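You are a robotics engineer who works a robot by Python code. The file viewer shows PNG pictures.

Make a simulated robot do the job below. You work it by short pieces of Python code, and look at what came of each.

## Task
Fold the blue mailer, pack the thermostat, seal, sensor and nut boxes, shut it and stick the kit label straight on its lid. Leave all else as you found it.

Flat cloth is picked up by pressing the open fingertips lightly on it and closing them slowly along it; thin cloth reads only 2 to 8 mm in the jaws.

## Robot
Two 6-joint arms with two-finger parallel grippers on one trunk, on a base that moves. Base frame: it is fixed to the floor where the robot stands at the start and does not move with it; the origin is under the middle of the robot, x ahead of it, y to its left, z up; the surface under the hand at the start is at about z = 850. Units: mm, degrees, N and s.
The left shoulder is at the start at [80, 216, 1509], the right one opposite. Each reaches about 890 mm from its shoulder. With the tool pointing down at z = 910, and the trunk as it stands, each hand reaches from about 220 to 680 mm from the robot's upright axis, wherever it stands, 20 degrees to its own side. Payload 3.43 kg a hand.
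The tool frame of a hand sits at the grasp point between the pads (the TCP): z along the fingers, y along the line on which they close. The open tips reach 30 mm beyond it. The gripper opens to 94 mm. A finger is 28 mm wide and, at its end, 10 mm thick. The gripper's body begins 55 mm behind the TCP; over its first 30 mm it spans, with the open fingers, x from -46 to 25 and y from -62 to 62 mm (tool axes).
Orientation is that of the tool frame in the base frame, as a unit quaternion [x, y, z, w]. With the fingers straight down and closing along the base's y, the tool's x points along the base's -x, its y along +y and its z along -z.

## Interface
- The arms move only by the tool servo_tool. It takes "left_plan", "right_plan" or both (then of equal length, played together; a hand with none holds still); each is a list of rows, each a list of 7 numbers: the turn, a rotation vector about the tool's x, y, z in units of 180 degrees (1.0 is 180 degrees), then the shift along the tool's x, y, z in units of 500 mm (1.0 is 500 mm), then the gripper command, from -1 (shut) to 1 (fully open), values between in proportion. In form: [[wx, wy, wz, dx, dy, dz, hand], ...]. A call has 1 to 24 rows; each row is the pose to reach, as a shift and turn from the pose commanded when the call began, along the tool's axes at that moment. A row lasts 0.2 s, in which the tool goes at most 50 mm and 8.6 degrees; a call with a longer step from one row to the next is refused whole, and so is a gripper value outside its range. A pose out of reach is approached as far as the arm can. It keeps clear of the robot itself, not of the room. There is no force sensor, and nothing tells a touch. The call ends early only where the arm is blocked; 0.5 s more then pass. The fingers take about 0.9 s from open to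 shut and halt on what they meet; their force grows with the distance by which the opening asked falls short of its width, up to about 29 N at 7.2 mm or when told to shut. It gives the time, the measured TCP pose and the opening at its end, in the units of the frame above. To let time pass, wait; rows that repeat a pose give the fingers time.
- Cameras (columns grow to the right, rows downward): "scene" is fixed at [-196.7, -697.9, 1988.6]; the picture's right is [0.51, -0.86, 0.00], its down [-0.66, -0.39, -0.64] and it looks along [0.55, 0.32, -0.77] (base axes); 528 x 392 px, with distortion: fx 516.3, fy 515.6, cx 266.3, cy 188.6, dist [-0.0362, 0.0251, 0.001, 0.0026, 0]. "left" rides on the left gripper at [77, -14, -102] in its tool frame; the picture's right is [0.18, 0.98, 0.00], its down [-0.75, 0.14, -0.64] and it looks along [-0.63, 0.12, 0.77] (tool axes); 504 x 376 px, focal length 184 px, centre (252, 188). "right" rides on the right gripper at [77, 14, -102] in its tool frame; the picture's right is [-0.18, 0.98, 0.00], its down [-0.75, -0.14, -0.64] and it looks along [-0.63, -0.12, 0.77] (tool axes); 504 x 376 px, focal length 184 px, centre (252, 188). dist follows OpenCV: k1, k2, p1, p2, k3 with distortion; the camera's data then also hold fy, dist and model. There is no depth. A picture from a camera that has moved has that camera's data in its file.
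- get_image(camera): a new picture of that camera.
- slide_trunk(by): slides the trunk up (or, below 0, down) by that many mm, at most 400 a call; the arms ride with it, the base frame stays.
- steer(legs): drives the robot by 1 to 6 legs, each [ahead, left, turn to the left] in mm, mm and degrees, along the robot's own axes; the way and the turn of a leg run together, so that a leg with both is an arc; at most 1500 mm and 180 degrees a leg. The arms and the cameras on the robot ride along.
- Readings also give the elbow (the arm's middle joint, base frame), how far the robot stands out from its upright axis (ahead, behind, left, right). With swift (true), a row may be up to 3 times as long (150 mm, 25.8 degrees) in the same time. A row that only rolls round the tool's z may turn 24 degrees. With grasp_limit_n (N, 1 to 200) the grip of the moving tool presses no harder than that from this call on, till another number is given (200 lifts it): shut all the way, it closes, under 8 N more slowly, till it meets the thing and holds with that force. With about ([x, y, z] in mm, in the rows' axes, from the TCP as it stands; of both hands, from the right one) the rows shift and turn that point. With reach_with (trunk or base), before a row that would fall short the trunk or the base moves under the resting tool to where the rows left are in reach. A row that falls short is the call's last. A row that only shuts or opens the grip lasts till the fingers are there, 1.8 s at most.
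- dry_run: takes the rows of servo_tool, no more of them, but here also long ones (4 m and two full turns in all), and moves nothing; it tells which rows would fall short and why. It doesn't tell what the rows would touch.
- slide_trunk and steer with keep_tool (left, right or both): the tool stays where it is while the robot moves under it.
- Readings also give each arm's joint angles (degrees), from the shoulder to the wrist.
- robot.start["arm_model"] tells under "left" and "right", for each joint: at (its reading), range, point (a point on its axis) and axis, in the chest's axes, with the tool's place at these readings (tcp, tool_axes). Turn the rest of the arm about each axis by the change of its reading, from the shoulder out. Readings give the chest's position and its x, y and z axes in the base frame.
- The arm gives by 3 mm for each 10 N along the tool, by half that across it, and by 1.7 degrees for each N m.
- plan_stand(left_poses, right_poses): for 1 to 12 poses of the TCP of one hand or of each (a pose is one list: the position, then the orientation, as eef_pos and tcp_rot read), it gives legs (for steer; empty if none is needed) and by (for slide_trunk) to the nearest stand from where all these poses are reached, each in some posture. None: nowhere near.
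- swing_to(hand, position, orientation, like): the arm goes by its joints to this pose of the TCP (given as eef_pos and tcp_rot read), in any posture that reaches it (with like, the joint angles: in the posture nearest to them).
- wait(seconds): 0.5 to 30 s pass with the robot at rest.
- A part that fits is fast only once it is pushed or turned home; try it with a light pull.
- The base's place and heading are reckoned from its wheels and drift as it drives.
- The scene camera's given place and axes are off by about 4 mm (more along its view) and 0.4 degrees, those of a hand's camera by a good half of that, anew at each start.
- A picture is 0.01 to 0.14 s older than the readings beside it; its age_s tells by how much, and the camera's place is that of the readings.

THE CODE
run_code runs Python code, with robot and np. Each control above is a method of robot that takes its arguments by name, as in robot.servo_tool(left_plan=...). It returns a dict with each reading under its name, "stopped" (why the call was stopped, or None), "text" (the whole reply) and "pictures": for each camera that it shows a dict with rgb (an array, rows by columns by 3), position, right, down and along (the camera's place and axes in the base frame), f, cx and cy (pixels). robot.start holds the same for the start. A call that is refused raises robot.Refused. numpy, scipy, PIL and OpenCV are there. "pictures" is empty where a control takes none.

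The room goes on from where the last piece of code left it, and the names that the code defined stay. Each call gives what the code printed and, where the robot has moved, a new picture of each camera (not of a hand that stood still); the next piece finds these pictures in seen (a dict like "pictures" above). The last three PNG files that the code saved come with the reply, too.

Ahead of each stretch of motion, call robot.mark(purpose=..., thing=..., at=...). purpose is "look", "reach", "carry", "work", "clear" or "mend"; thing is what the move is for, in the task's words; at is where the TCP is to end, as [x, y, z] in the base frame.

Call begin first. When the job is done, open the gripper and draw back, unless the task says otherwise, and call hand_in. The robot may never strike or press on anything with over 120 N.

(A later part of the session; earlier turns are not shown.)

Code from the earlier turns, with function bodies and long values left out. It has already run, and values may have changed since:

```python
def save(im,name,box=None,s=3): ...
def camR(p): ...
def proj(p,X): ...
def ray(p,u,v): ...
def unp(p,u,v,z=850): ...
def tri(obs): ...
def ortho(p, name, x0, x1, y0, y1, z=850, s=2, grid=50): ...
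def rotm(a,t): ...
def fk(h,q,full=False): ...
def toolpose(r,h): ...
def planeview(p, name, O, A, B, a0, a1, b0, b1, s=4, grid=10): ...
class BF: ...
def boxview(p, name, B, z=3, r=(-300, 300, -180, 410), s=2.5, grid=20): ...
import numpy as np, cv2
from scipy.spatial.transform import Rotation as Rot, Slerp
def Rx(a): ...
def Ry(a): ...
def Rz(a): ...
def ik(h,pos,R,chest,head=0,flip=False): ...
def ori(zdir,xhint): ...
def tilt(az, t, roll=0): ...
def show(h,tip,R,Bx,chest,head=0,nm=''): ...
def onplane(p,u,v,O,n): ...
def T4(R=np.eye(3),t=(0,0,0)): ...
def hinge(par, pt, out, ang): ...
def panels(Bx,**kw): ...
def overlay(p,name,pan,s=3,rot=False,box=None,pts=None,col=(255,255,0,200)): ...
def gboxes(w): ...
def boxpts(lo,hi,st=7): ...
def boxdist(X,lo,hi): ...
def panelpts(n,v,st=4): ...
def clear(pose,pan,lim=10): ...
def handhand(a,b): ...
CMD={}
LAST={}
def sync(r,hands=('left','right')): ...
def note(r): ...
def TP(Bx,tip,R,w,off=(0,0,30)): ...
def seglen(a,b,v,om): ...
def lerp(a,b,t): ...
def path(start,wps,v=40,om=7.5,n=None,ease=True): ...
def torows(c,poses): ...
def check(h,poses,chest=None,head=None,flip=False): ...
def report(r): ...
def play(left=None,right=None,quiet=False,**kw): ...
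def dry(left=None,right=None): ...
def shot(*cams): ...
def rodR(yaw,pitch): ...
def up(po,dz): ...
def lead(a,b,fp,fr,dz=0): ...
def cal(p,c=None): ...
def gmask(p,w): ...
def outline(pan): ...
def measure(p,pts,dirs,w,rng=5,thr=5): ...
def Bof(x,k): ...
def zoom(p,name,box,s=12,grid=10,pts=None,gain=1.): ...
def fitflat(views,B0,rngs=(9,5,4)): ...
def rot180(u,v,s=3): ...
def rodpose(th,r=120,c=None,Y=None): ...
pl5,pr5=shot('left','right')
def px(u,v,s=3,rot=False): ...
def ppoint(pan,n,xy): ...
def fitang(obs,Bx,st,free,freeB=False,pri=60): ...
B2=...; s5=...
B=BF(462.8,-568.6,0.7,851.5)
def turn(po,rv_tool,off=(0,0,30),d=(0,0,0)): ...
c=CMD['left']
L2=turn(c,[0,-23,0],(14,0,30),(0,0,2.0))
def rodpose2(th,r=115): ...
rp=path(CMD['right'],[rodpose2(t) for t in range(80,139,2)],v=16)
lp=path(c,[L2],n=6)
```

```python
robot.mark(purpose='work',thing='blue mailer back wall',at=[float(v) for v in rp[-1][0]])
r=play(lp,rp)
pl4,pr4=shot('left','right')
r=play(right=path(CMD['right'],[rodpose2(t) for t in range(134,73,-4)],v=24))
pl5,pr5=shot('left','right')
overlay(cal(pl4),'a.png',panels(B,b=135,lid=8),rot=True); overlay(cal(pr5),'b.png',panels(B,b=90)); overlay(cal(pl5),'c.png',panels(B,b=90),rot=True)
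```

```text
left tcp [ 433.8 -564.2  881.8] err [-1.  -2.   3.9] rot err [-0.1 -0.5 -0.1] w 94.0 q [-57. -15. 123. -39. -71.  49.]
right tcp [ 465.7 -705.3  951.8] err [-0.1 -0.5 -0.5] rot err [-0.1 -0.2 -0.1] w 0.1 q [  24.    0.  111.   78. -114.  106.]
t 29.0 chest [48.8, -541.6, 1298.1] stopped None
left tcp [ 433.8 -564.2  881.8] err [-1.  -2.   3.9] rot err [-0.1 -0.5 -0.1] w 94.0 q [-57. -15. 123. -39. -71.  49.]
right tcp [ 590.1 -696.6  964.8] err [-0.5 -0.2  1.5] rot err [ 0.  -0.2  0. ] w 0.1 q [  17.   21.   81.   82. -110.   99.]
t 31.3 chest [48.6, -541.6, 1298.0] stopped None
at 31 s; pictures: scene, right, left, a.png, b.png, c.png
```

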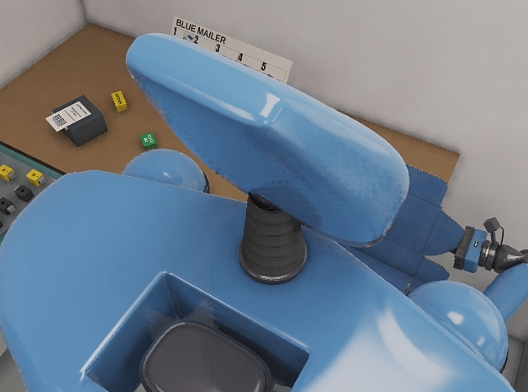

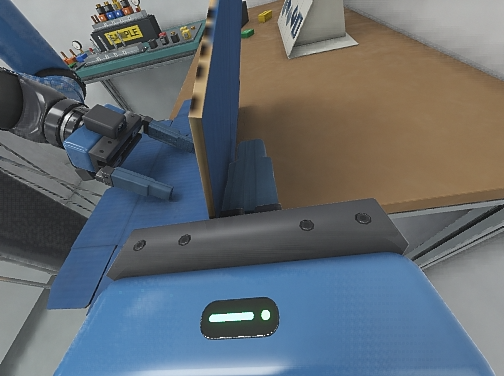

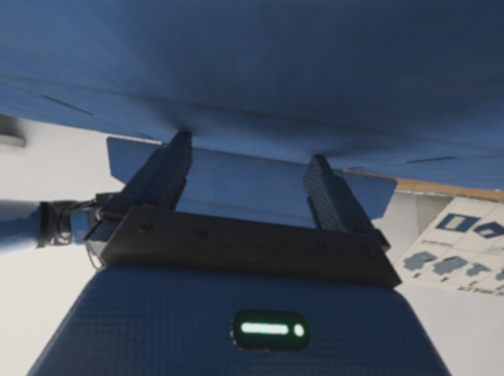

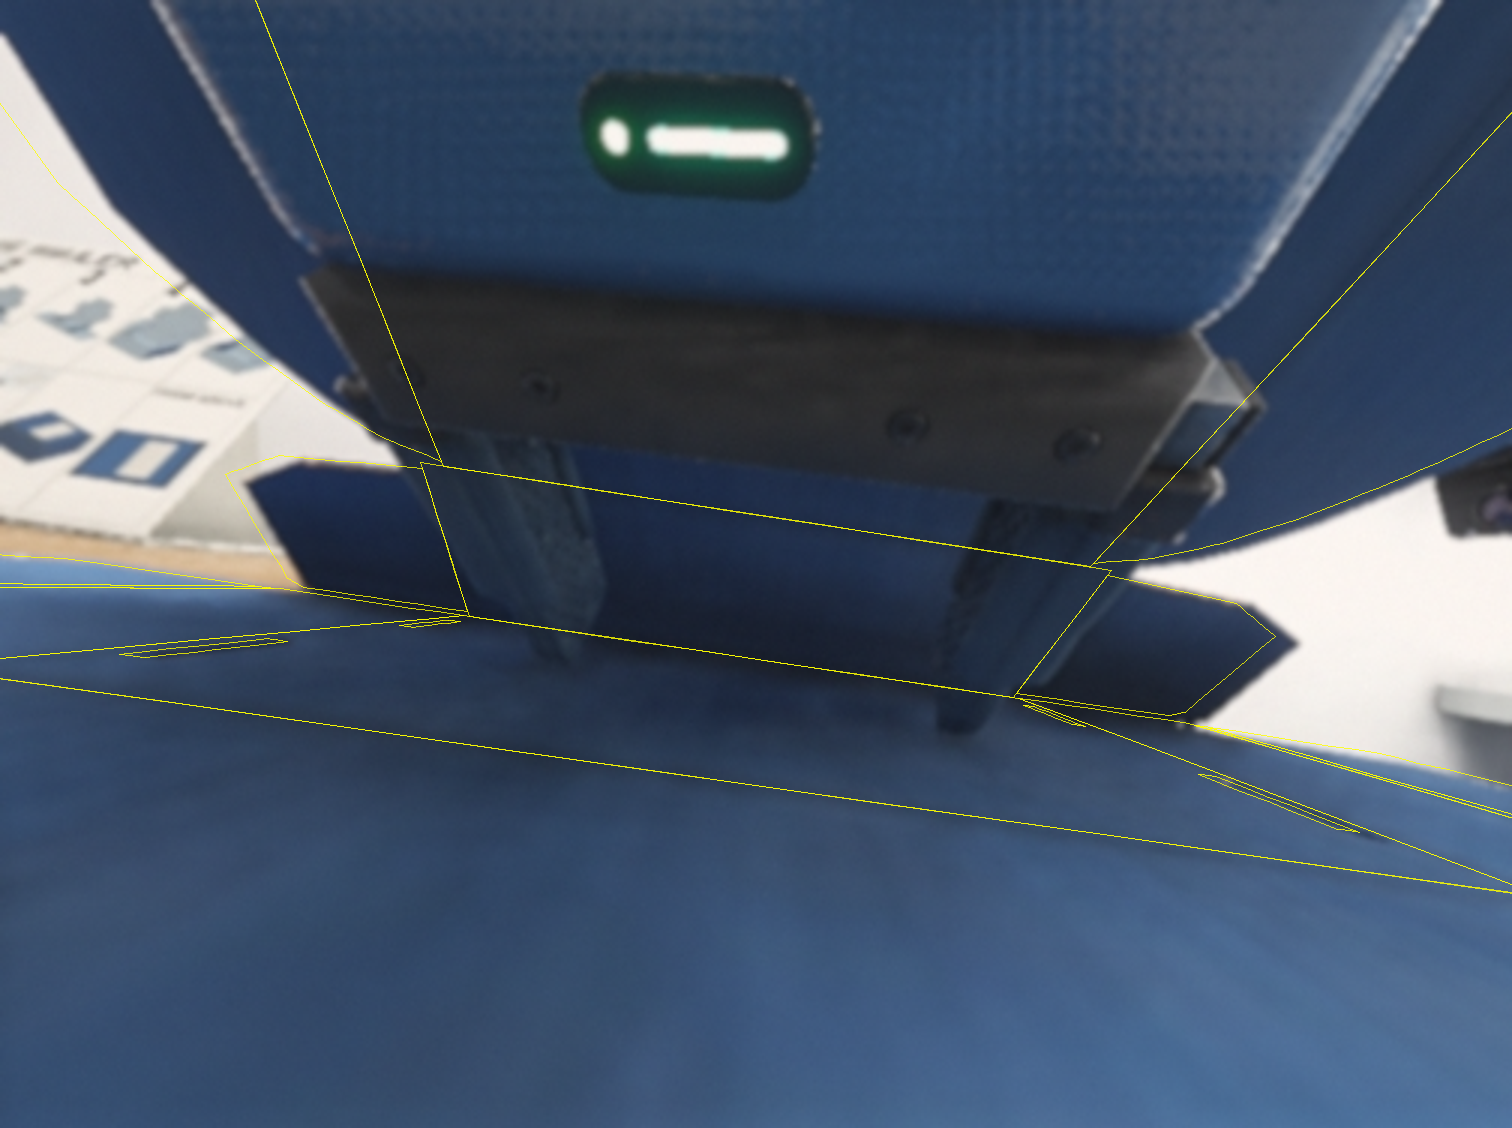

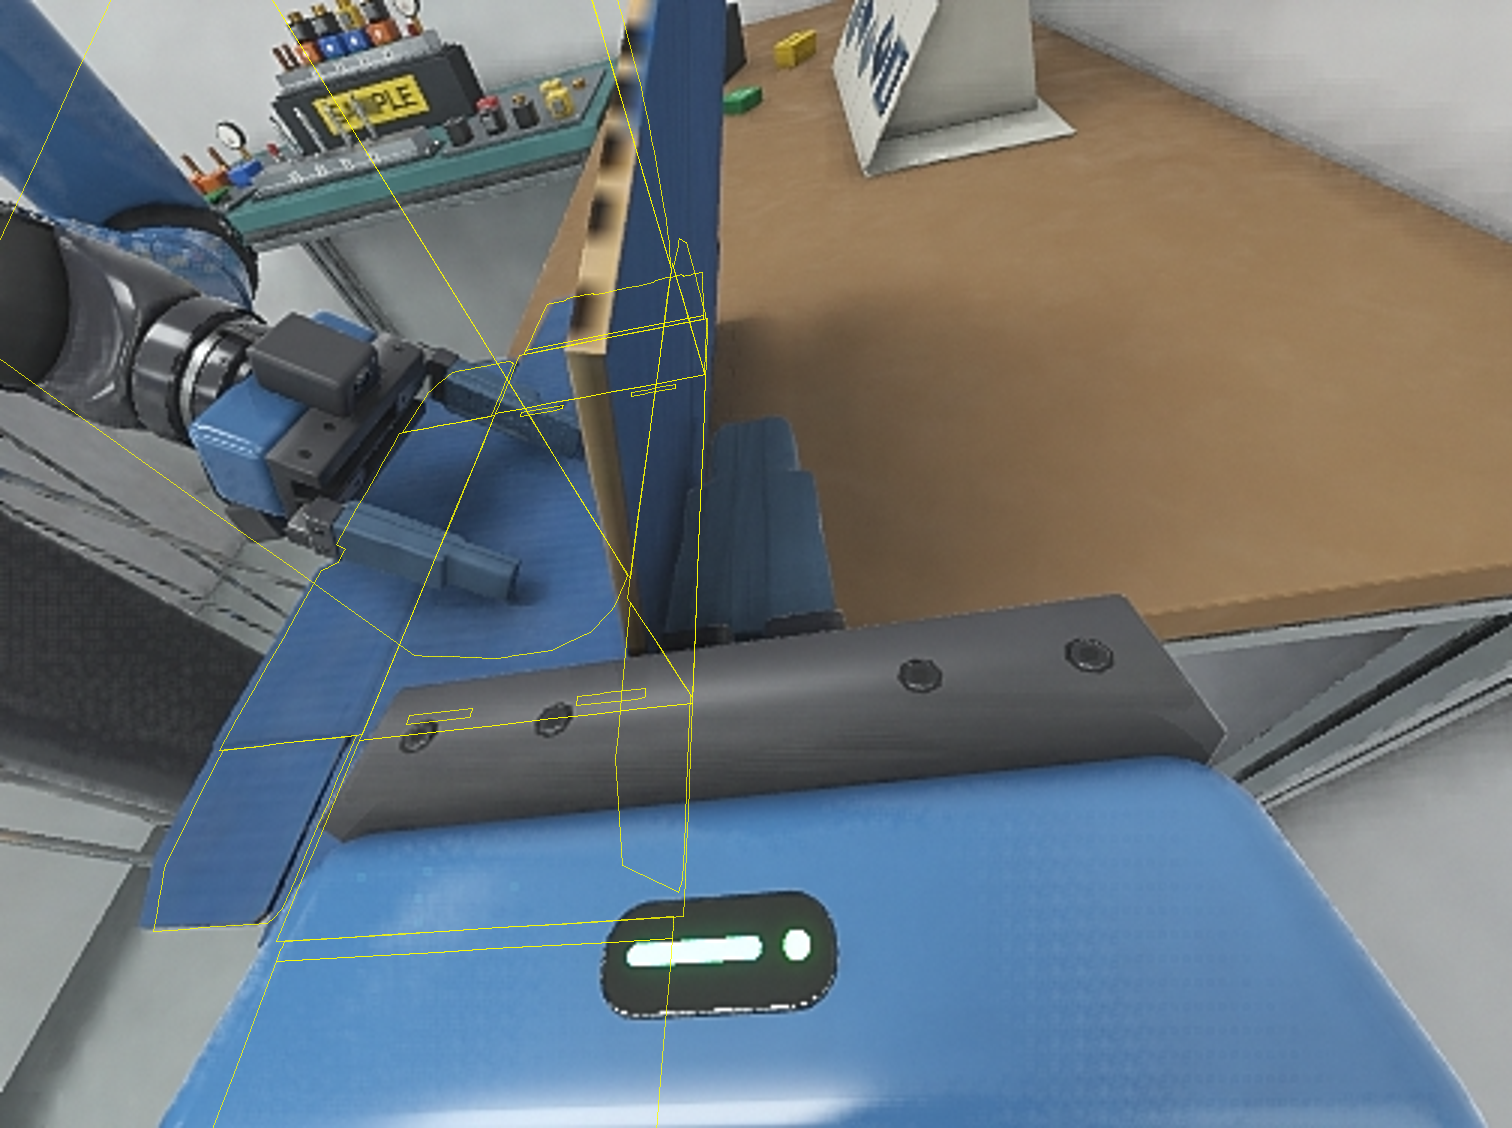

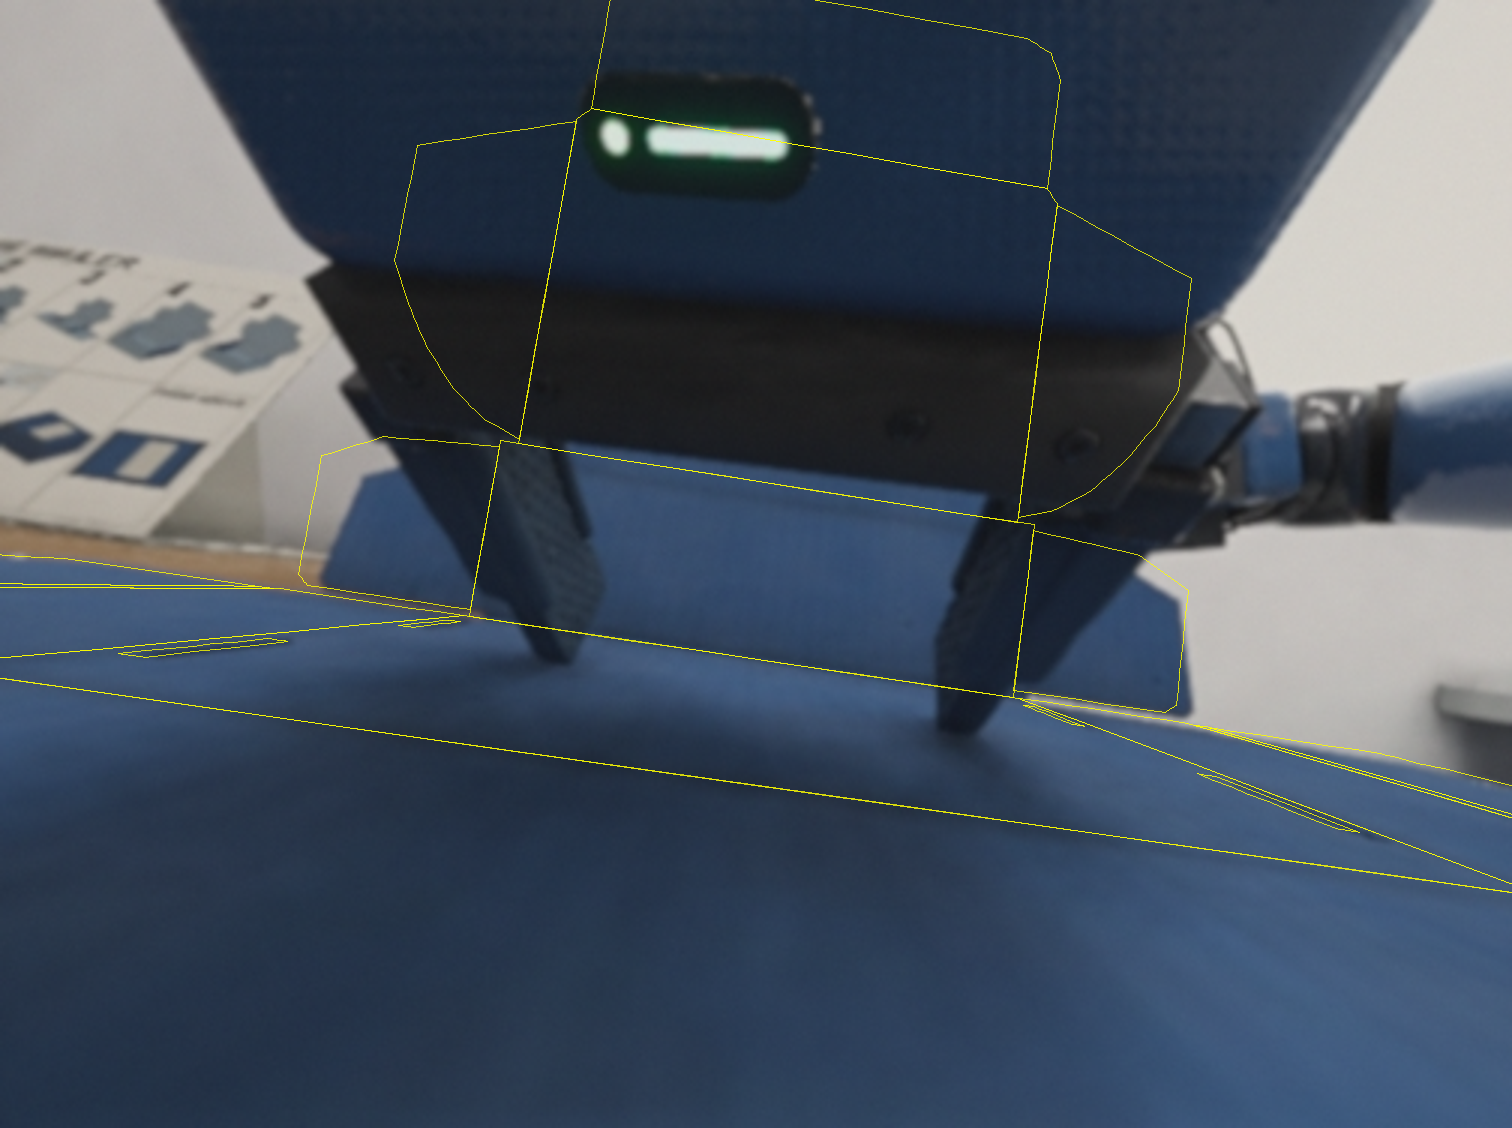

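```python
robot.mark(purpose='clear',thing='blue mailer back wall',at=[float(v) for v in rodpose(48)[0]])
r=play(right=path(CMD['right'],[rodpose(t) for t in (70,60,48)],v=16))
pl6,pr6=shot('left','right')
overlay(cal(pr6),'b.png',panels(B,b=60)); overlay(cal(pl6),'c.png',panels(B,b=60),rot=True)
```

```text
left tcp [ 433.8 -564.2  881.8] err [-1.  -2.   3.9] rot err [-0.1 -0.5 -0.1] w 94.0 q [-57. -15. 123. -39. -71.  49.]
right tcp [ 635.2 -701.3  932.6] err [-1.6  0.6  0.5] rot err [-0.1 -0.2  0.3] w 0.1 q [  16.   28.   64.   79. -105.   89.]
t 32.7 chest [48.6, -541.6, 1298.0] stopped None
at 33 s; pictures: scene, right, b.png, c.png
```

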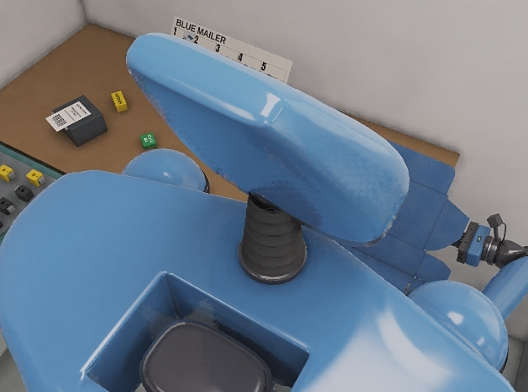

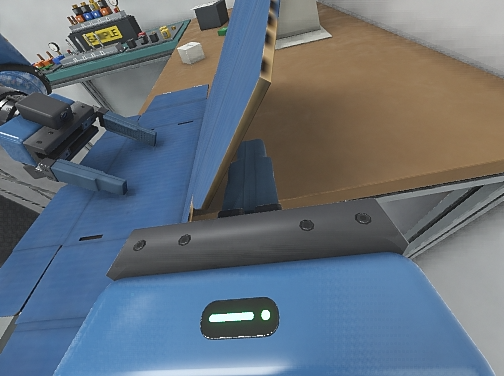

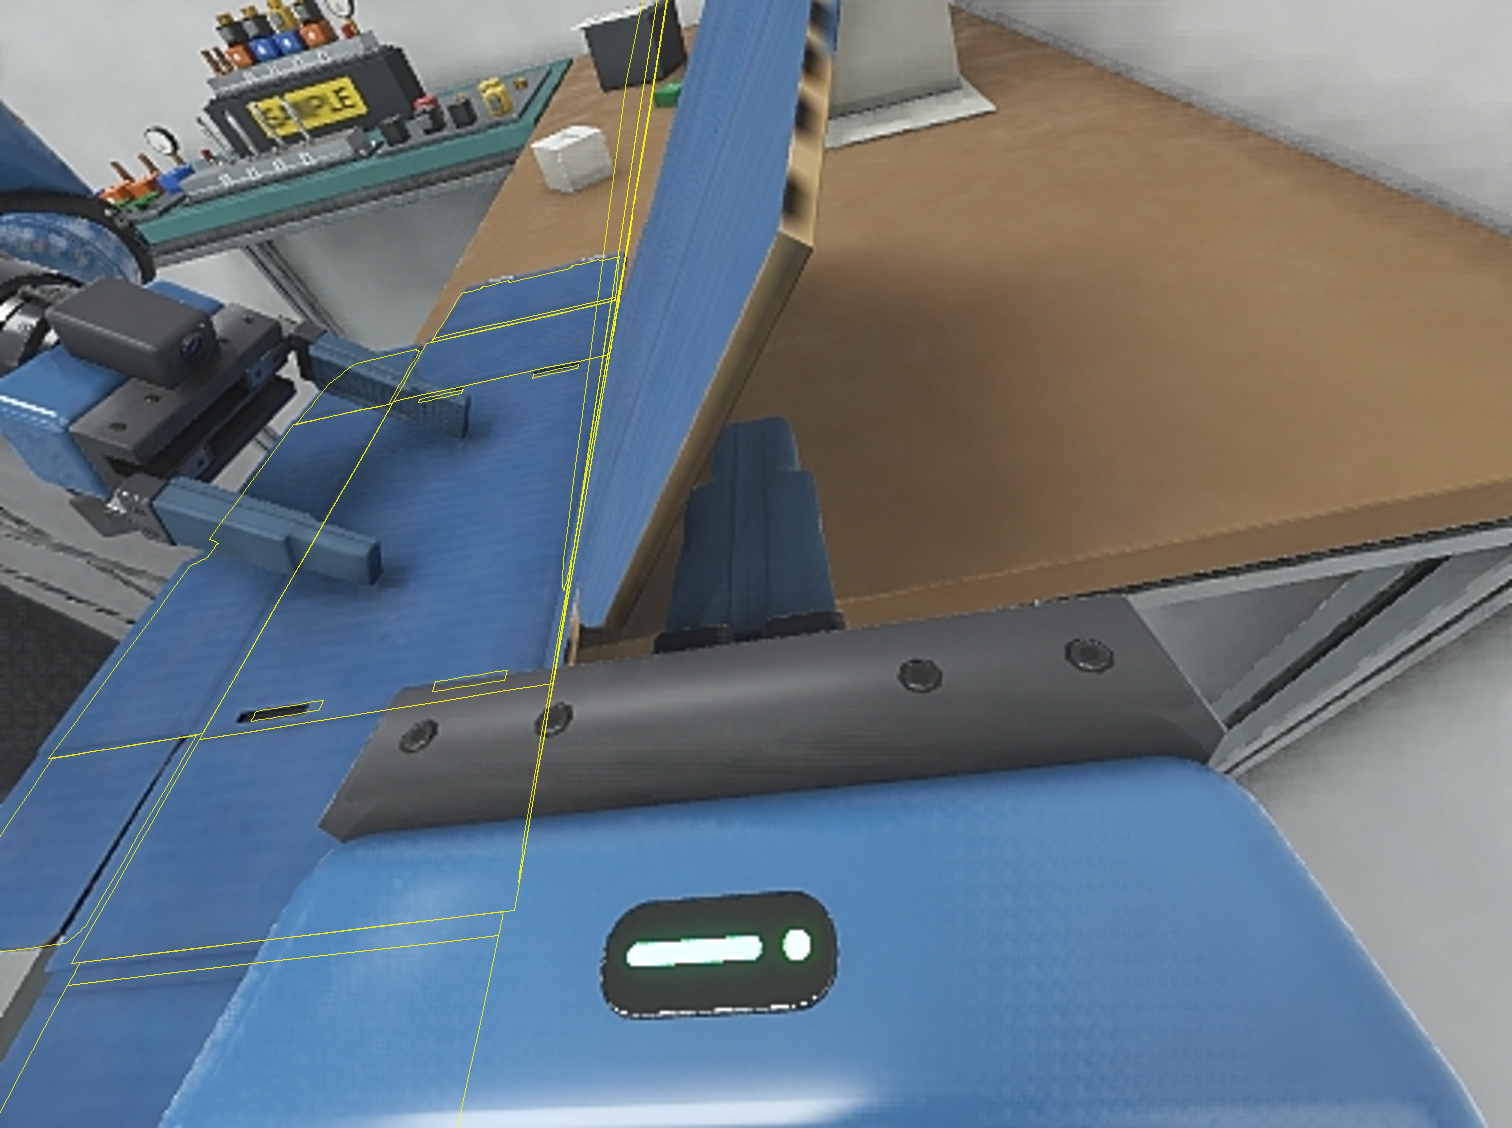

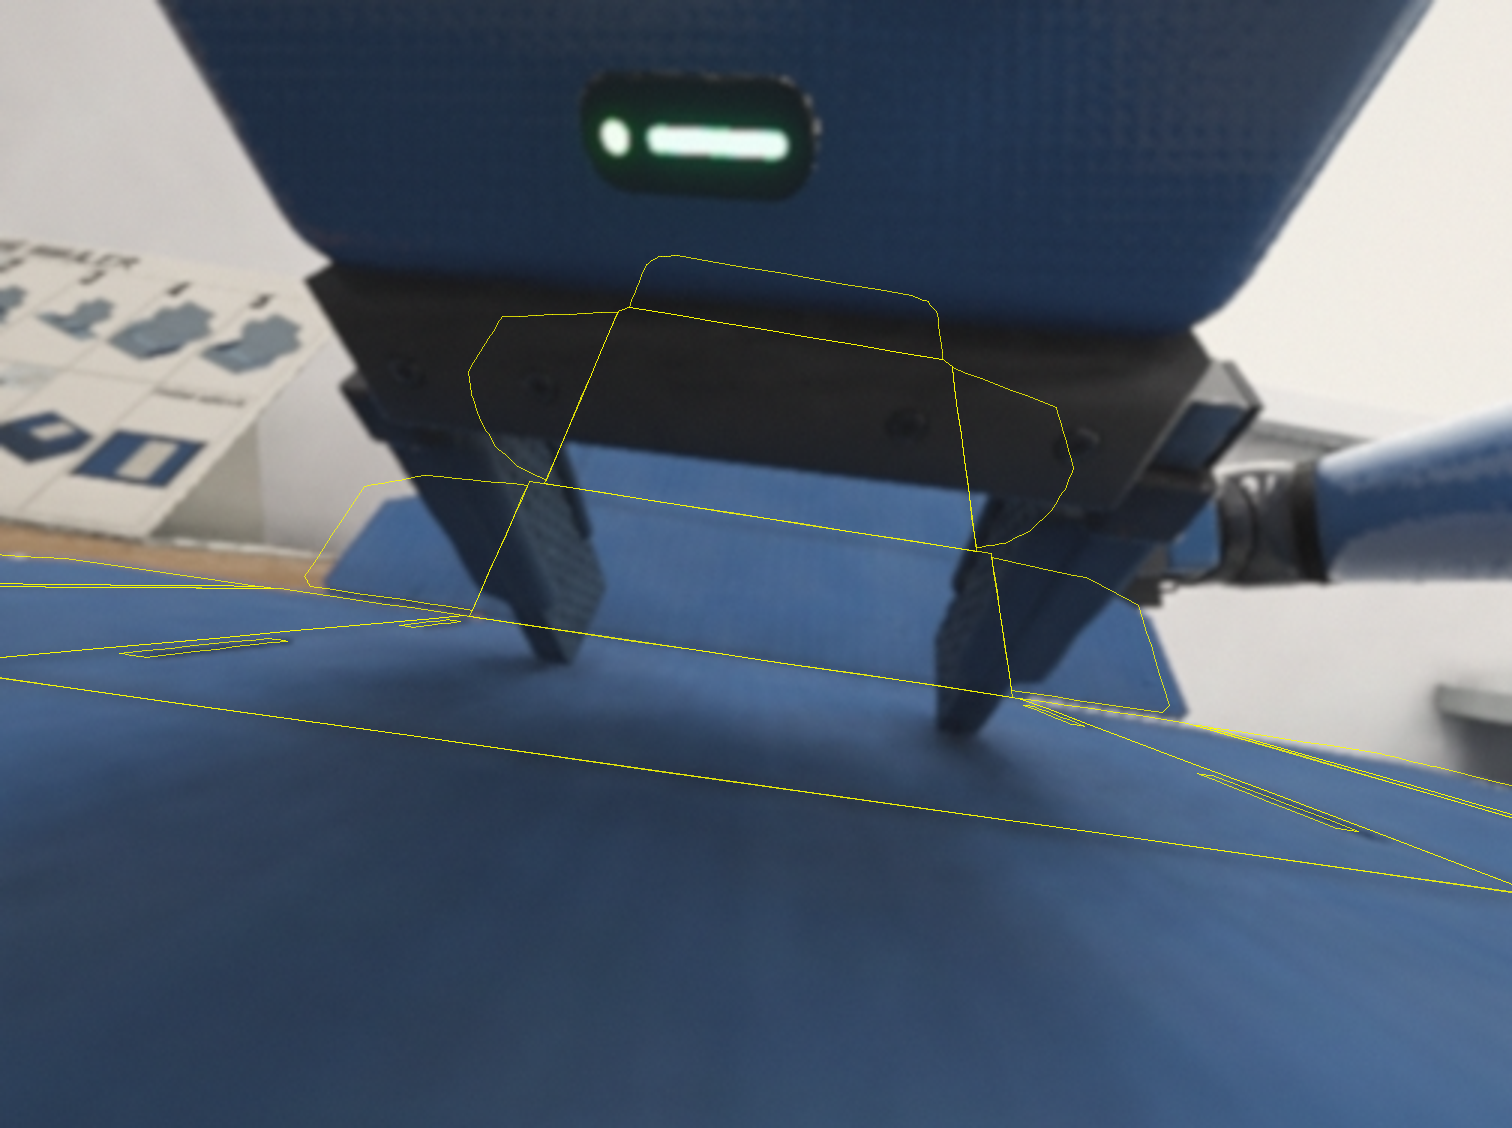

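```python
B,s6=fitang([(pl6,'ebl',(71.5,-57),px(383,503,rot=True)),(pl6,'ebl',(71.5,-7),px(325,579,rot=True)),(pl6,'ebr',(71.5,7),px(1186,712,rot=True)),(pr6,'dr',(65,122),px(796,240)),(pr6,'dr',(0,2),px(578,592)),
   (pr6,'base',(-25,-111.5,1.2),px(308,709)),(pr6,'base',(-56,-111.5,1.2),px(240,717)),(pr6,'base',(-77,-118,1.2),px(186,738))],B,dict(b=57),['b','lid'],freeB=True)
ST=dict(s6)
def frontpose(th,r=56):
    t=np.radians(th); c=np.interp(th,[0,45,90,135,170],[27,20,16,13,11]); tl=np.interp(th,[0,90,165],[45,40,28]); az=np.interp(th,[0,165],[40,35])
    return TP(B,[-77-r*np.cos(t)-c*np.sin(t),-58,1.2+r*np.sin(t)-c*np.cos(t)],tilt(az,tl,az),0)
Lp=TP(B,[22,42,1],tilt(0,14),80)
for ch in([49,-541,1298],[49,-541,1480]):
    print(ch,ik('left',Lp[0],Lp[1],ch)[0].round())
    for th in(-8,0,20,45,70,90,120,145,165):
        po=frontpose(th); pan=panels(B,**dict(ST,f=th)); k=ik('right',po[0],po[1],ch)
        print(th,k[0].round(),k[2].round(), (clear(po,pan,6),{a:b for a,b in clear(Lp,pan,8).items() if 'base' not in a},handhand(po,Lp)) if ch[2]<1300 else '')
```

```text
{'b': 55.0, 'lid': 0.3} [ 462.2 -573.    -0.7] res [ -2.    1.9  -0.9  -0.2  -2.    0.5  -0.6   1.3   2.8 -11.3  -0.1   1.6   0.1   2.1   0.2   2.2]
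[49, -541, 1298] [ -34.    6.  116.   -8. -110.   30.]
-8 [-16. -47. 136.  22. -49. -31.] 11.0 ({'f+/f': -2.2, 'f-/f': -1.7, 'g+/f': -8.3, 'g-/f': -8.5}, {}, (92.0, 'body/cam'))
0 [-17. -48. 138.  21. -49. -30.] 9.0 ({'f+/f': -1.7, 'f-/f': -1.4, 'g+/f': -7.5, 'g-/f': -8.2}, {}, (93.1, 'body/cam'))
20 [-21. -49. 143.  16. -53. -23.] 4.0 ({'f+/f': -0.8, 'f-/f': -2.0, 'g+/f': -2.7, 'g-/f': -8.1}, {}, (90.0, 'body/cam'))
45 [-21. -46. 148.  13. -61. -19.] -1.0 ({'f+/f': 3.5, 'f-/f': -1.2, 'g+/f': 5.7, 'g-/f': -1.8}, {}, (75.4, 'f+/cam'))
70 [-19. -41. 151.  12. -71. -18.] -4.0 ({'f+/f': 5.9, 'f-/f': -0.0}, {}, (57.6, 'f+/cam'))
90 [-17. -35. 151.  13. -78. -18.] -4.0 ({'f-/f': 0.6}, {}, (42.2, 'body/cam'))
120 [-16. -24. 148.  11. -90. -16.] -1.0 ({'f-/f': 4.0}, {}, (23.1, 'body/cam'))
145 [-16. -18. 144.  10. -95. -15.] 3.0 ({}, {}, (12.7, 'body/body2'))
165 [-16. -15. 139.   8. -97. -15.] 8.0 ({'f-/f': 5.2}, {'f+/f': 6.3, 'f-/f': 6.6, 'g+/f': 6.3, 'g-/f': 6.3}, (3.3, 'body/body2'))
[49, -541, 1480] [-34.   1.  88.  -8. -78.  35.]
-8 [-16. -36.  98.  41. -25. -55.] 30.0 
0 [-17. -38. 100.  39. -25. -52.] 28.0 
20 [-21. -40. 107.  28. -27. -39.] 26.0 
45 [-21. -41. 113.  21. -33. -31.] 25.0 
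70 [-19. -39. 118.  18. -40. -28.] 27.0 
90 [-17. -37. 119.  17. -45. -27.] 28.0 
120 [-16. -30. 118.  13. -55. -24.] 29.0 
145 [-16. -24. 114.  11. -60. -22.] 33.0 
165 [-16. -21. 110.   9. -62. -20.] 37.0
at 33 s; pictures: none, as the robot has not moved
```

```python
B=BF(461.5,-572,0,851.5); ST=dict(b=56,lid=-2)
def frontpose(th,r=56,roll=10,Y=-78):
    t=np.radians(th); c=np.interp(th,[0,45,90,135,170],[30,21,15,11,9]); tl=np.interp(th,[0,90,165],[48,42,33]); az=np.interp(th,[0,165],[30,40])
    return TP(B,[-77-r*np.cos(t)-c*np.sin(t),Y,1.2+r*np.sin(t)-c*np.cos(t)],tilt(az,tl,roll),0)
Lp=TP(B,[23,52,1],tilt(0,10),74)
ch=[49,-541,1490]
for roll in(0,25):
  for th in(-10,0,20,45,70,90,120,145,165):
    po=frontpose(th,roll=roll); pan=panels(B,**dict(ST,f=th)); k=ik('right',po[0],po[1],ch)
    print(th,k[0].round(),k[2].round(), clear(po,pan,8),{a:b for a,b in clear(Lp,pan,8).items() if 'base' not in a},handhand(po,Lp))
```

```text
-10 [-20. -37.  93.  41. -12. -18.] 29.0 {'f+/f': -1.0, 'f-/f': 2.5, 'g+/f': -8.6, 'g-/f': -8.5, 'g-/efr': 5.2} {} (98.4, 'body/cam')
0 [-22. -38.  96.  33. -11.  -8.] 28.0 {'f+/f': -0.7, 'f-/f': 3.1, 'g+/f': -8.9, 'g-/f': -6.6, 'g-/efr': 4.6} {} (100.3, 'body/cam')
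20 [-21. -41. 103.  27. -17.  -2.] 25.0 {'f+/f': -0.9, 'f-/f': 2.6, 'g+/f': -2.2, 'g-/f': -0.6, 'g-/efr': 7.4} {} (99.2, 'body/cam')
45 [-15. -42. 110.  28. -27.  -5.] 24.0 {'f+/f': 2.9, 'f-/f': 4.3, 'g+/f': 5.1, 'g-/f': 5.0} {} (89.5, 'body/cam')
70 [-10. -41. 115.  28. -37.  -6.] 25.0 {'f+/f': 3.0, 'f-/f': 3.1} {} (80.0, 'body/cam')
90 [ -8. -38. 117.  27. -44.  -6.] 28.0 {'f+/f': 2.2, 'f-/f': 1.1} {} (75.5, 'body/cam')
120 [ -7. -31. 115.  24. -52.  -3.] 32.0 {'f+/f': 4.2, 'f-/f': 1.7} {} (52.7, 'body/body2')
145 [ -6. -26. 111.  22. -56.  -1.] 36.0 {'f+/f': 7.5, 'f-/f': 3.8} {} (43.0, 'body/body2')
165 [ -7. -22. 107.  21. -58.  -0.] 40.0 {'f+/f': 6.0, 'f-/f': 2.8} {} (40.1, 'body/body2')
-10 [-20. -37.  93.  41. -12. -43.] 29.0 {'f+/f': -0.7, 'f-/f': 0.4, 'g+/f': -8.6, 'g-/f': -8.9, 'g-/efr': 5.9} {} (109.9, 'body/cam')
0 [-22. -38.  96.  33. -11. -33.] 28.0 {'f+/f': 0.5, 'f-/f': 1.0, 'g+/f': -5.7, 'g-/f': -8.8, 'g-/efr': 7.9} {} (111.8, 'body/cam')
20 [-21. -41. 103.  27. -17. -27.] 25.0 {'f+/f': 1.0, 'f-/f': 0.3, 'g+/f': -0.1, 'g-/f': -3.7} {} (109.8, 'body/cam')
45 [-15. -42. 110.  28. -27. -30.] 24.0 {'f+/f': 4.8, 'f-/f': 1.8, 'g+/f': 6.8, 'g-/f': 0.3} {} (97.1, 'body/cam')
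70 [-10. -41. 115.  28. -37. -31.] 25.0 {'f+/f': 4.7, 'f-/f': 0.7, 'g-/f': 7.8} {} (78.9, 'body/cam')
90 [ -8. -38. 117.  27. -44. -31.] 28.0 {'f+/f': 4.4, 'f-/f': 0.0} {} (66.4, 'body/cam')
120 [ -7. -31. 115.  24. -52. -28.] 32.0 {'f+/f': 6.7, 'f-/f': 2.4} {} (57.0, 'body/cam')
145 [ -6. -26. 111.  22. -56. -26.] 36.0 {'f-/f': 5.4} {} (37.7, 'body/body2')
165 [ -7. -22. 107.  21. -58. -25.] 40.0 {'f+/f': 4.1, 'f-/f': 1.4} {} (29.2, 'body/body2')
at 33 s; pictures: none, as the robot has not moved
```

```python
def frontpose(th,r=56,roll=0,Y=-76):
    t=np.radians(th); c=np.interp(th,[0,45,90,135,170],[30,19,14,9,6]); tl=np.interp(th,[0,90,165],[44,42,33]); az=np.interp(th,[0,165],[30,40])
    return TP(B,[-77-r*np.cos(t)-c*np.sin(t),Y,1.2+r*np.sin(t)-c*np.cos(t)],tilt(az,tl,roll),0)
def shift(po,d,Bx=None): return (po[0]+(np.array(d,float) if Bx is None else Bx.R@np.array(d,float)),po[1],po[2])
def sweep(poses,pan,lim=8,skip=()):
    res={}
    for i,po in enumerate(poses):
        for k,v in clear(po,pan,lim).items():
            if not any(s in k for s in skip) and v<res.get(k,(1e9,))[0]: res[k]=(v,i)
    return res
Lh=TP(B,[23,52,16],tilt(0,16),74)
c=CMD['right']; R1=shift(c,[-8,-98,0],B)
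A=TP(B,[-190,-112,22],tilt(30,44,0),0)
mid=lerp(R1,A,.5); R2=TP(B,[20,-245,70],mid[1],0)
rp=path(c,[R1,R2],v=45,om=8); lp=path(CMD['left'],[shift(lerp(CMD['left'],Lh,.15),[0,0,10]),Lh],n=len(rp))
pan=panels(B,**ST); print(sweep(rp,pan),sweep(lp,pan,skip=['base'])); check('left',lp); check('right',rp)
ch=[49,-541,1475]
check('right',path(R2,[A,TP(B,[-150,-82,-30],tilt(30,44,0),0)]+[frontpose(t) for t in range(0,166,5)]),ch); check('left',[Lh],ch); dry(lp,rp)
```

```text
{} {'cam/f': (3.6, 0)}
left 12 rows; d max 406 min margin 3.6 q min [ -55.  -14.  120.  -36. -111.   29.] max [-34.   5. 126.  -9. -73.  46.] step 4.0
right 12 rows; d max 637 min margin -13.6 q min [  19.   11.   56.   56. -129.   41.] max [  35.   34.  112.   78. -107.   88.] step 8.0
right 17 rows; d max 534 min margin 8.6 q min [ -27.  -51.   90.    7. -106.  -79.] max [ 63.   2. 119.  46. -17.  21.] step 76.0
left 1 rows; d max 518 min margin 35.1 q min [-34.  -1.  94.  -9. -80.  34.] max [-34.  -1.  94.  -9. -80.  34.] step 0
right hand would fall short: row 4, 5, 6, 7, 8, 9, 10, 11, 12 (row 4: joint 5 at its end (1 is at the shoulder); short by 11.0 mm and 4.0 degrees; the last pose is in reach with the trunk moved by 150.0 mm; with reach_with the robot looks for a place from which the rows are in reach)
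at 33 s; pictures: scene
```

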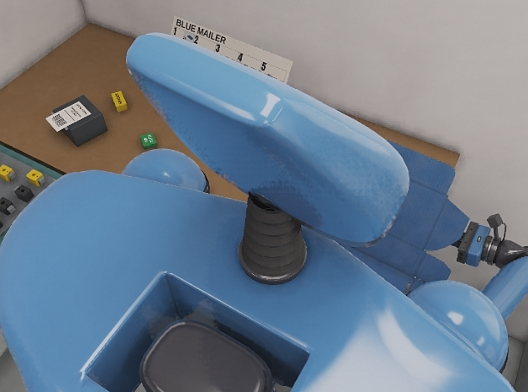

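```python
def frontpose(th,r=56,roll=0,Y=-70):
    t=np.radians(th); c=np.interp(th,[0,45,90,135,170],[32,20,14,9,6]); tl=np.interp(th,[0,90,165],[41,40,33]); az=np.interp(th,[0,165],[47,42])
    return TP(B,[-77-r*np.cos(t)-c*np.sin(t),Y,1.2+r*np.sin(t)-c*np.cos(t)],tilt(az,tl,roll),0)
R1=TP(B,[150,-208,66],rodR(14,16),0)
rp=path(c,[shift(c,[-3,-75,0],B),R1],n=8); lp=path(CMD['left'],[shift(lerp(CMD['left'],Lh,.15),[0,0,10]),Lh],n=8)
print(sweep(rp,pan),sweep(lp,pan,skip=['base'])); check('left',lp); check('right',rp)
R1u=up(R1,177); A=TP(B,[-176,-100,18],tilt(52,38,0),0); A2=TP(B,[-158,-76,-26],tilt(48,40,0),0)
m=lerp(R1u,A,.55); m=(m[0]+[0,-20,0],m[1],0.)
rp2=path(R1u,[m,A,A2],v=45,om=8); print(sweep(rp2,pan)); Q=check('right',rp2,ch); print(Q.round())
for th in(-5,0,20,45,70,90,120,145,165):
    po=frontpose(th); pn=panels(B,**dict(ST,f=th)); k=ik('right',po[0],po[1],ch); print(th,k[0].round(),clear(po,pn,8),handhand(po,Lp))
dry(lp,rp)
```

```text
{} {}
left 8 rows; d max 406 min margin 3.6 q min [ -54.  -13.  120.  -35. -111.   29.] max [-34.   5. 126.  -9. -75.  45.] step 6.0
right 8 rows; d max 635 min margin 3.4 q min [  18.   22.   56.   76. -112.   85.] max [  30.   33.   75.   79. -106.   93.] step 6.0
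{'f+/f': (0.5, 15), 'f-/f': (1.6, 15), 'g+/f': (4.1, 16), 'g-/f': (4.1, 16)}
right 17 rows; d max 578 min margin 1.6 q min [   3.  -42.   77.   39. -113.  -35.] max [ 31.  21. 117.  74. -47.  89.] step 16.0
[[  30.   21.   77.   74. -108.   89.]
 [  30.   17.   81.   71. -110.   81.]
 [  30.   14.   85.   68. -112.   74.]
 [  30.   11.   89.   65. -113.   66.]
 [  30.    7.   93.   62. -113.   57.]
 [  30.    3.   97.   58. -113.   48.]
 [  31.   -1.  101.   55. -113.   39.]
 [  31.   -5.  105.   51. -111.   30.]
 [  31.  -10.  108.   48. -109.   21.]
 [  30.  -15.  111.   45. -105.   12.]
 [  29.  -21.  114.   42. -100.    2.]
 [  29.  -26.  116.   40.  -94.   -7.]
 [  28.  -32.  117.   39.  -87.  -16.]
 [  26.  -37.  117.   39.  -79.  -26.]
 [  25.  -42.  116.   40.  -70.  -35.]
 [  11.  -41.  109.   42.  -55.  -32.]
 [   3.  -39.  105.   43.  -47.  -28.]]
-5 [ -1. -35. 101.  43. -43. -25.] {'f+/f': 1.0, 'f-/f': 5.2, 'g+/f': -8.8, 'g-/f': -8.7, 'g-/efr': 6.3} (88.0, 'body/cam')
0 [ -1. -36. 102.  43. -44. -25.] {'f+/f': 0.3, 'f-/f': 5.0, 'g+/f': -8.6, 'g-/f': -8.2, 'g-/efr': 5.9} (88.5, 'body/cam')
20 [ -2. -39. 108.  40. -45. -20.] {'f+/f': -1.3, 'f-/f': 0.8, 'g+/f': -7.1, 'g-/f': -5.4} (88.3, 'body/cam')
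45 [ -3. -40. 115.  35. -49. -14.] {'f+/f': -1.3, 'f-/f': 0.2, 'g+/f': -0.4, 'g-/f': -0.2} (81.3, 'body/cam')
70 [ -4. -38. 119.  32. -53. -10.] {'f+/f': 1.5, 'f-/f': 1.9, 'g-/f': 6.6} (76.4, 'body/cam')
90 [ -4. -35. 119.  30. -56.  -7.] {'f+/f': 0.9, 'f-/f': -0.1} (71.2, 'body/body2')
120 [ -6. -29. 117.  25. -60.  -2.] {'f+/f': 1.8, 'f-/f': -0.8} (46.4, 'body/body2')
145 [ -7. -25. 113.  23. -61.   1.] {'f+/f': 4.8, 'f-/f': 0.9} (37.1, 'body/body2')
165 [ -8. -22. 109.  21. -60.   2.] {'f+/f': 3.4, 'f-/f': 0.4} (33.5, 'body/body2')
every row is in reach
at 33 s; pictures: scene
```

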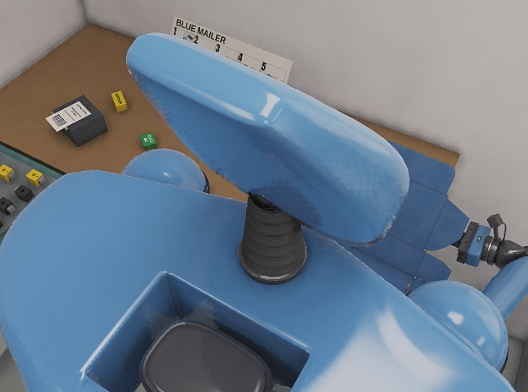

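```python
robot.mark(purpose='reach',thing='blue mailer front wall',at=[float(v) for v in A2[0]])
r=play(lp,rp)
r=robot.slide_trunk(by=177,keep_tool='left'); note(r); print(r['stopped']); report(r); sync(r)
pl7,pr7=shot('left','right')
overlay(cal(pl7),'a.png',panels(B,**ST),rot=True); overlay(cal(pr7),'b.png',panels(B,**ST))
```

```text
left tcp [ 476.  -520.   897.5] err [-0.2  0.   1.2] rot err [ 0.3  0.  -0.2] w 78.0 q [ -34.    5.  120.  -10. -112.   29.]
right tcp [ 605.3 -807.7  926. ] err [0.8 0.3 0.2] rot err [ 0.4 -0.1  0.1] w 0.1 q [  30.   22.   75.   76. -107.   93.]
t 35.2 chest [49.2, -541.7, 1298.0] stopped None
None
left tcp [ 475.9 -519.7  896. ] err [-0.3  0.3 -0.3] rot err [ 0.2  0.  -0.1] w 74.0 q [-34.  -1.  94.  -9. -80.  34.]
right tcp [ 604.4 -807.3 1103.6] err [ -0.1   0.7 177.8] rot err [-0.1 -0.3  0.1] w 0.1 q [  30.   22.   76.   76. -107.   93.]
t 38.3 chest [50.0, -540.8, 1474.3] stopped None
at 38 s; pictures: scene, right, left, a.png, b.png
```

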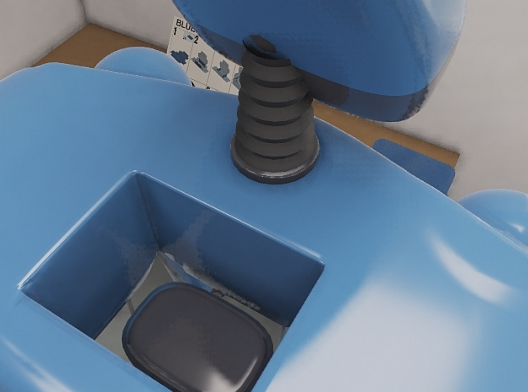

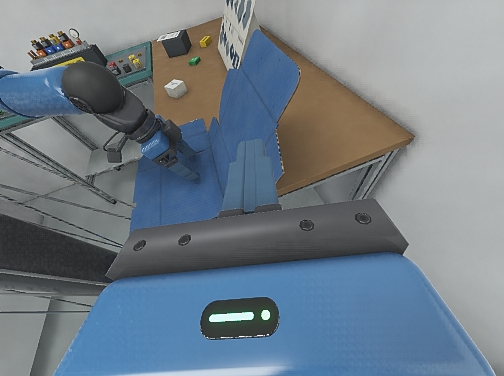

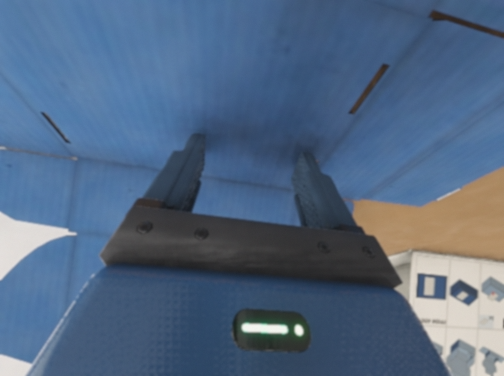

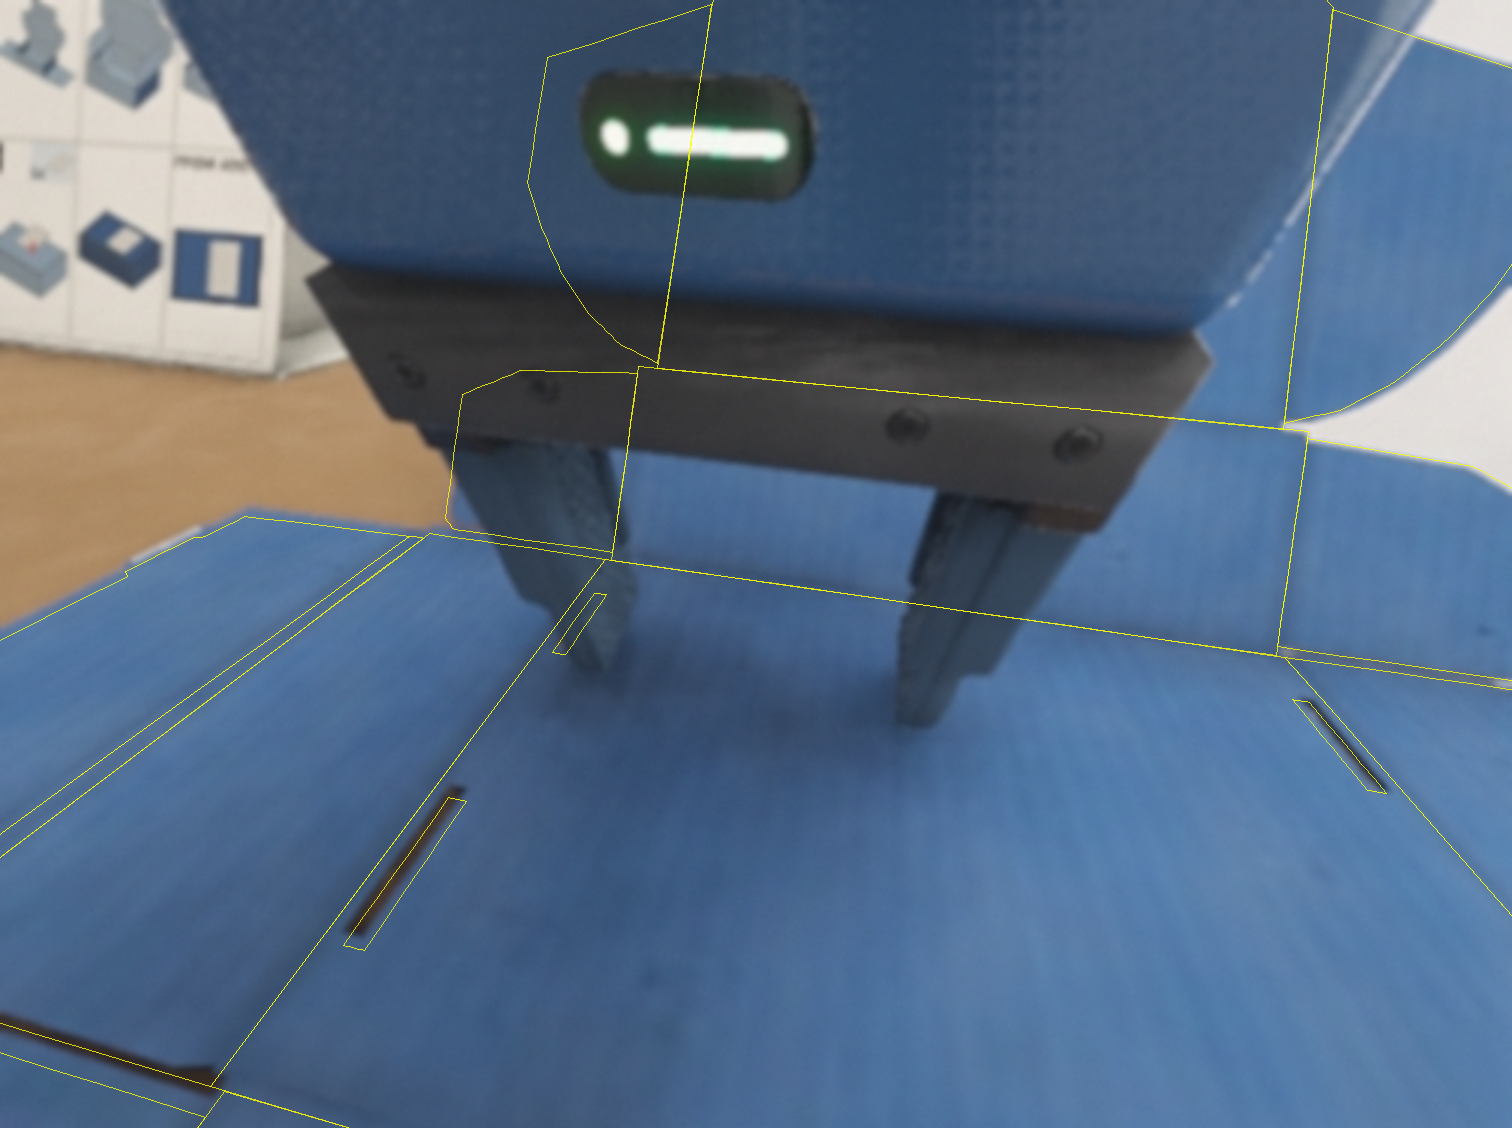

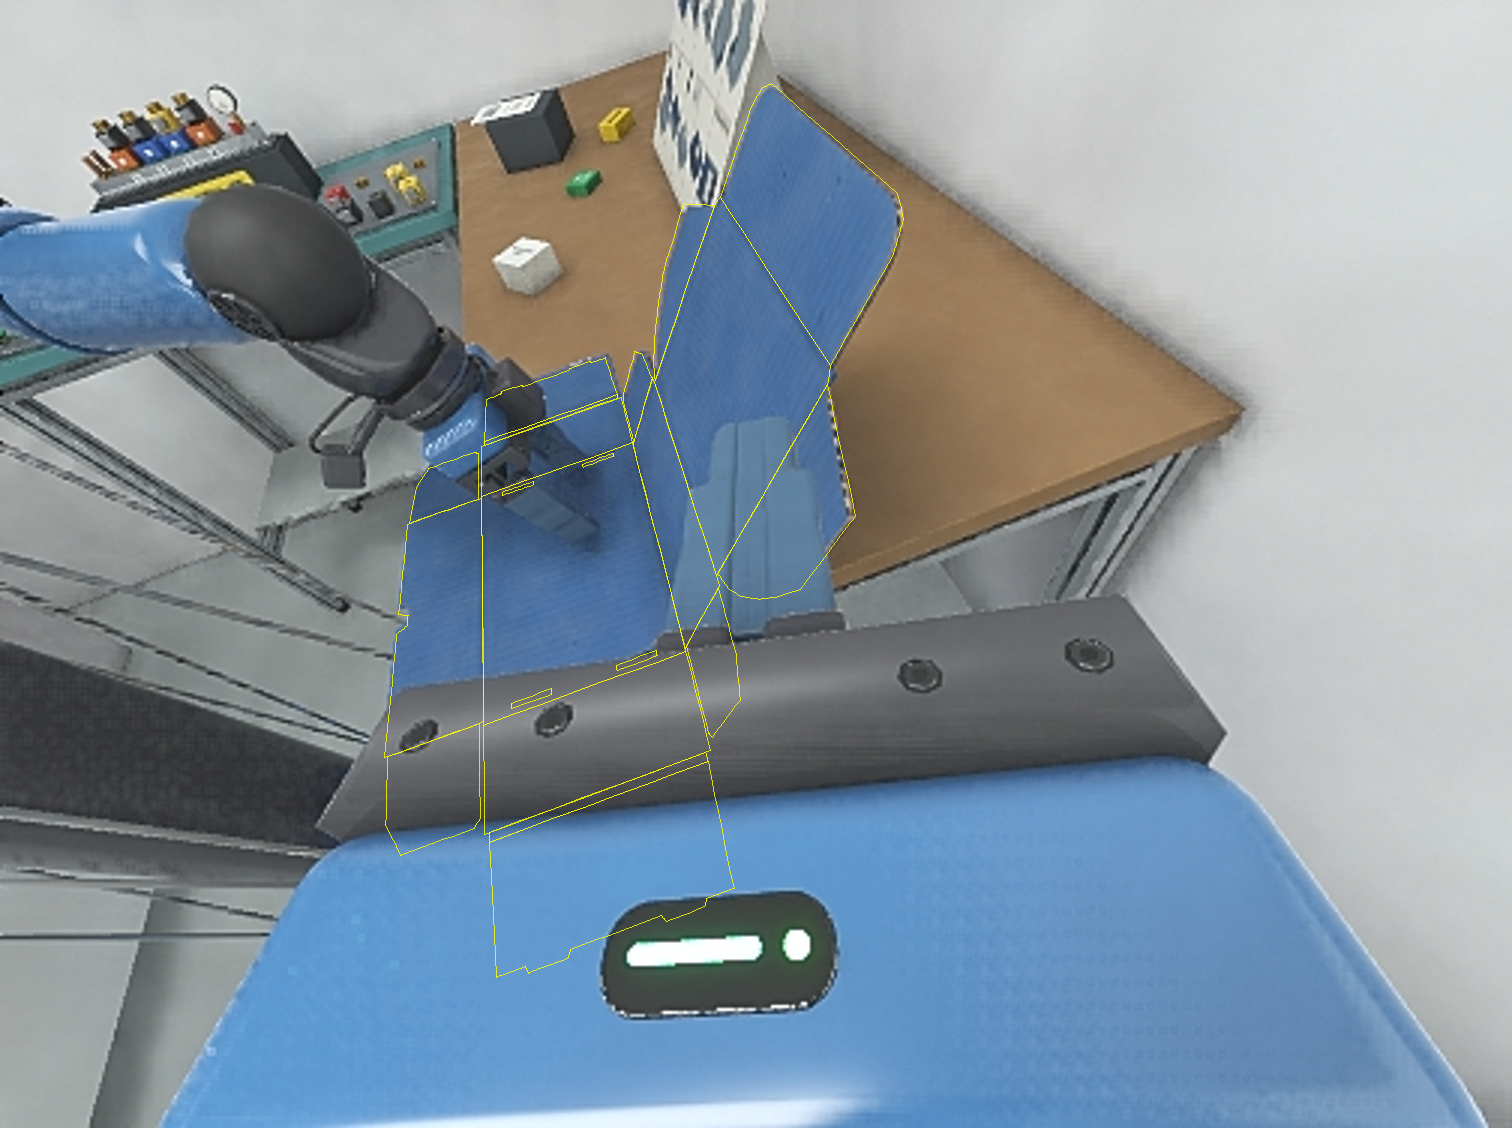

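```python
B=BF(462.5,-571.5,-0.2,851.5)
Lp=TP(B,[23,52,-0.5],tilt(0,10),74)
A=TP(B,[-183,-100,18],tilt(52,38,0),0); A2=TP(B,[-164,-76,-26],tilt(48,40,0),0)
c=CMD['right']; m=lerp(c,A,.55); m=(m[0]+[0,-20,-5],m[1],0.)
rp=path(c,[m,A,A2],v=42,om=7.6); lp=path(CMD['left'],[Lp],n=5)
print(sweep(rp,panels(B,**ST))); check('right',rp)
r=play(lp,rp)
if not r['stopped']:
    robot.mark(purpose='work',thing='blue mailer front wall',at=[float(v) for v in frontpose(165)[0]])
    r=play(right=path(CMD['right'],[frontpose(t) for t in range(0,166,5)],v=16))
    pl8,pr8=shot('left','right')
    overlay(cal(pl8),'a.png',panels(B,**dict(ST,f=165)),rot=True); overlay(cal(pr8),'b.png',panels(B,**dict(ST,f=165)),rot=True)
```

```text
{'f+/f': (6.5, 16), 'f-/f': (7.4, 16)}
right 18 rows; d max 576 min margin 1.6 q min [   2.  -43.   78.   39. -113.  -38.] max [ 31.  20. 117.  74. -46.  89.] step 16.0
left tcp [ 480.3 -520.3  885.9] err [-0.2 -0.7  5.4] rot err [-0.  -0.1  0.2] w 73.9 q [-32.   2.  89.  -5. -83.  32.]
right tcp [ 378.2 -740.5  961.4] err [ 92.9 -79.3 112.9] rot err [ 21.5  30.8 -17. ] w 0.1 q [  30.  -18.  113.   44. -103.    8.]
t 41.0 chest [48.9, -541.9, 1475.6] stopped None
left tcp [ 480.3 -520.3  885.9] err [-0.2 -0.7  5.4] rot err [-0.  -0.1  0.2] w 73.9 q [-32.   2.  89.  -5. -83.  32.]
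right tcp [ 520.  -780.3  926.3] err [  94.5 -128.    27.7] rot err [ 21.7  30.9 -17.1] w 0.1 q [ 22.   7.  84.  37. -98.  10.]
t 44.7 chest [48.9, -541.9, 1475.6] stopped None
at 45 s; pictures: scene, right, left, a.png, b.png
```

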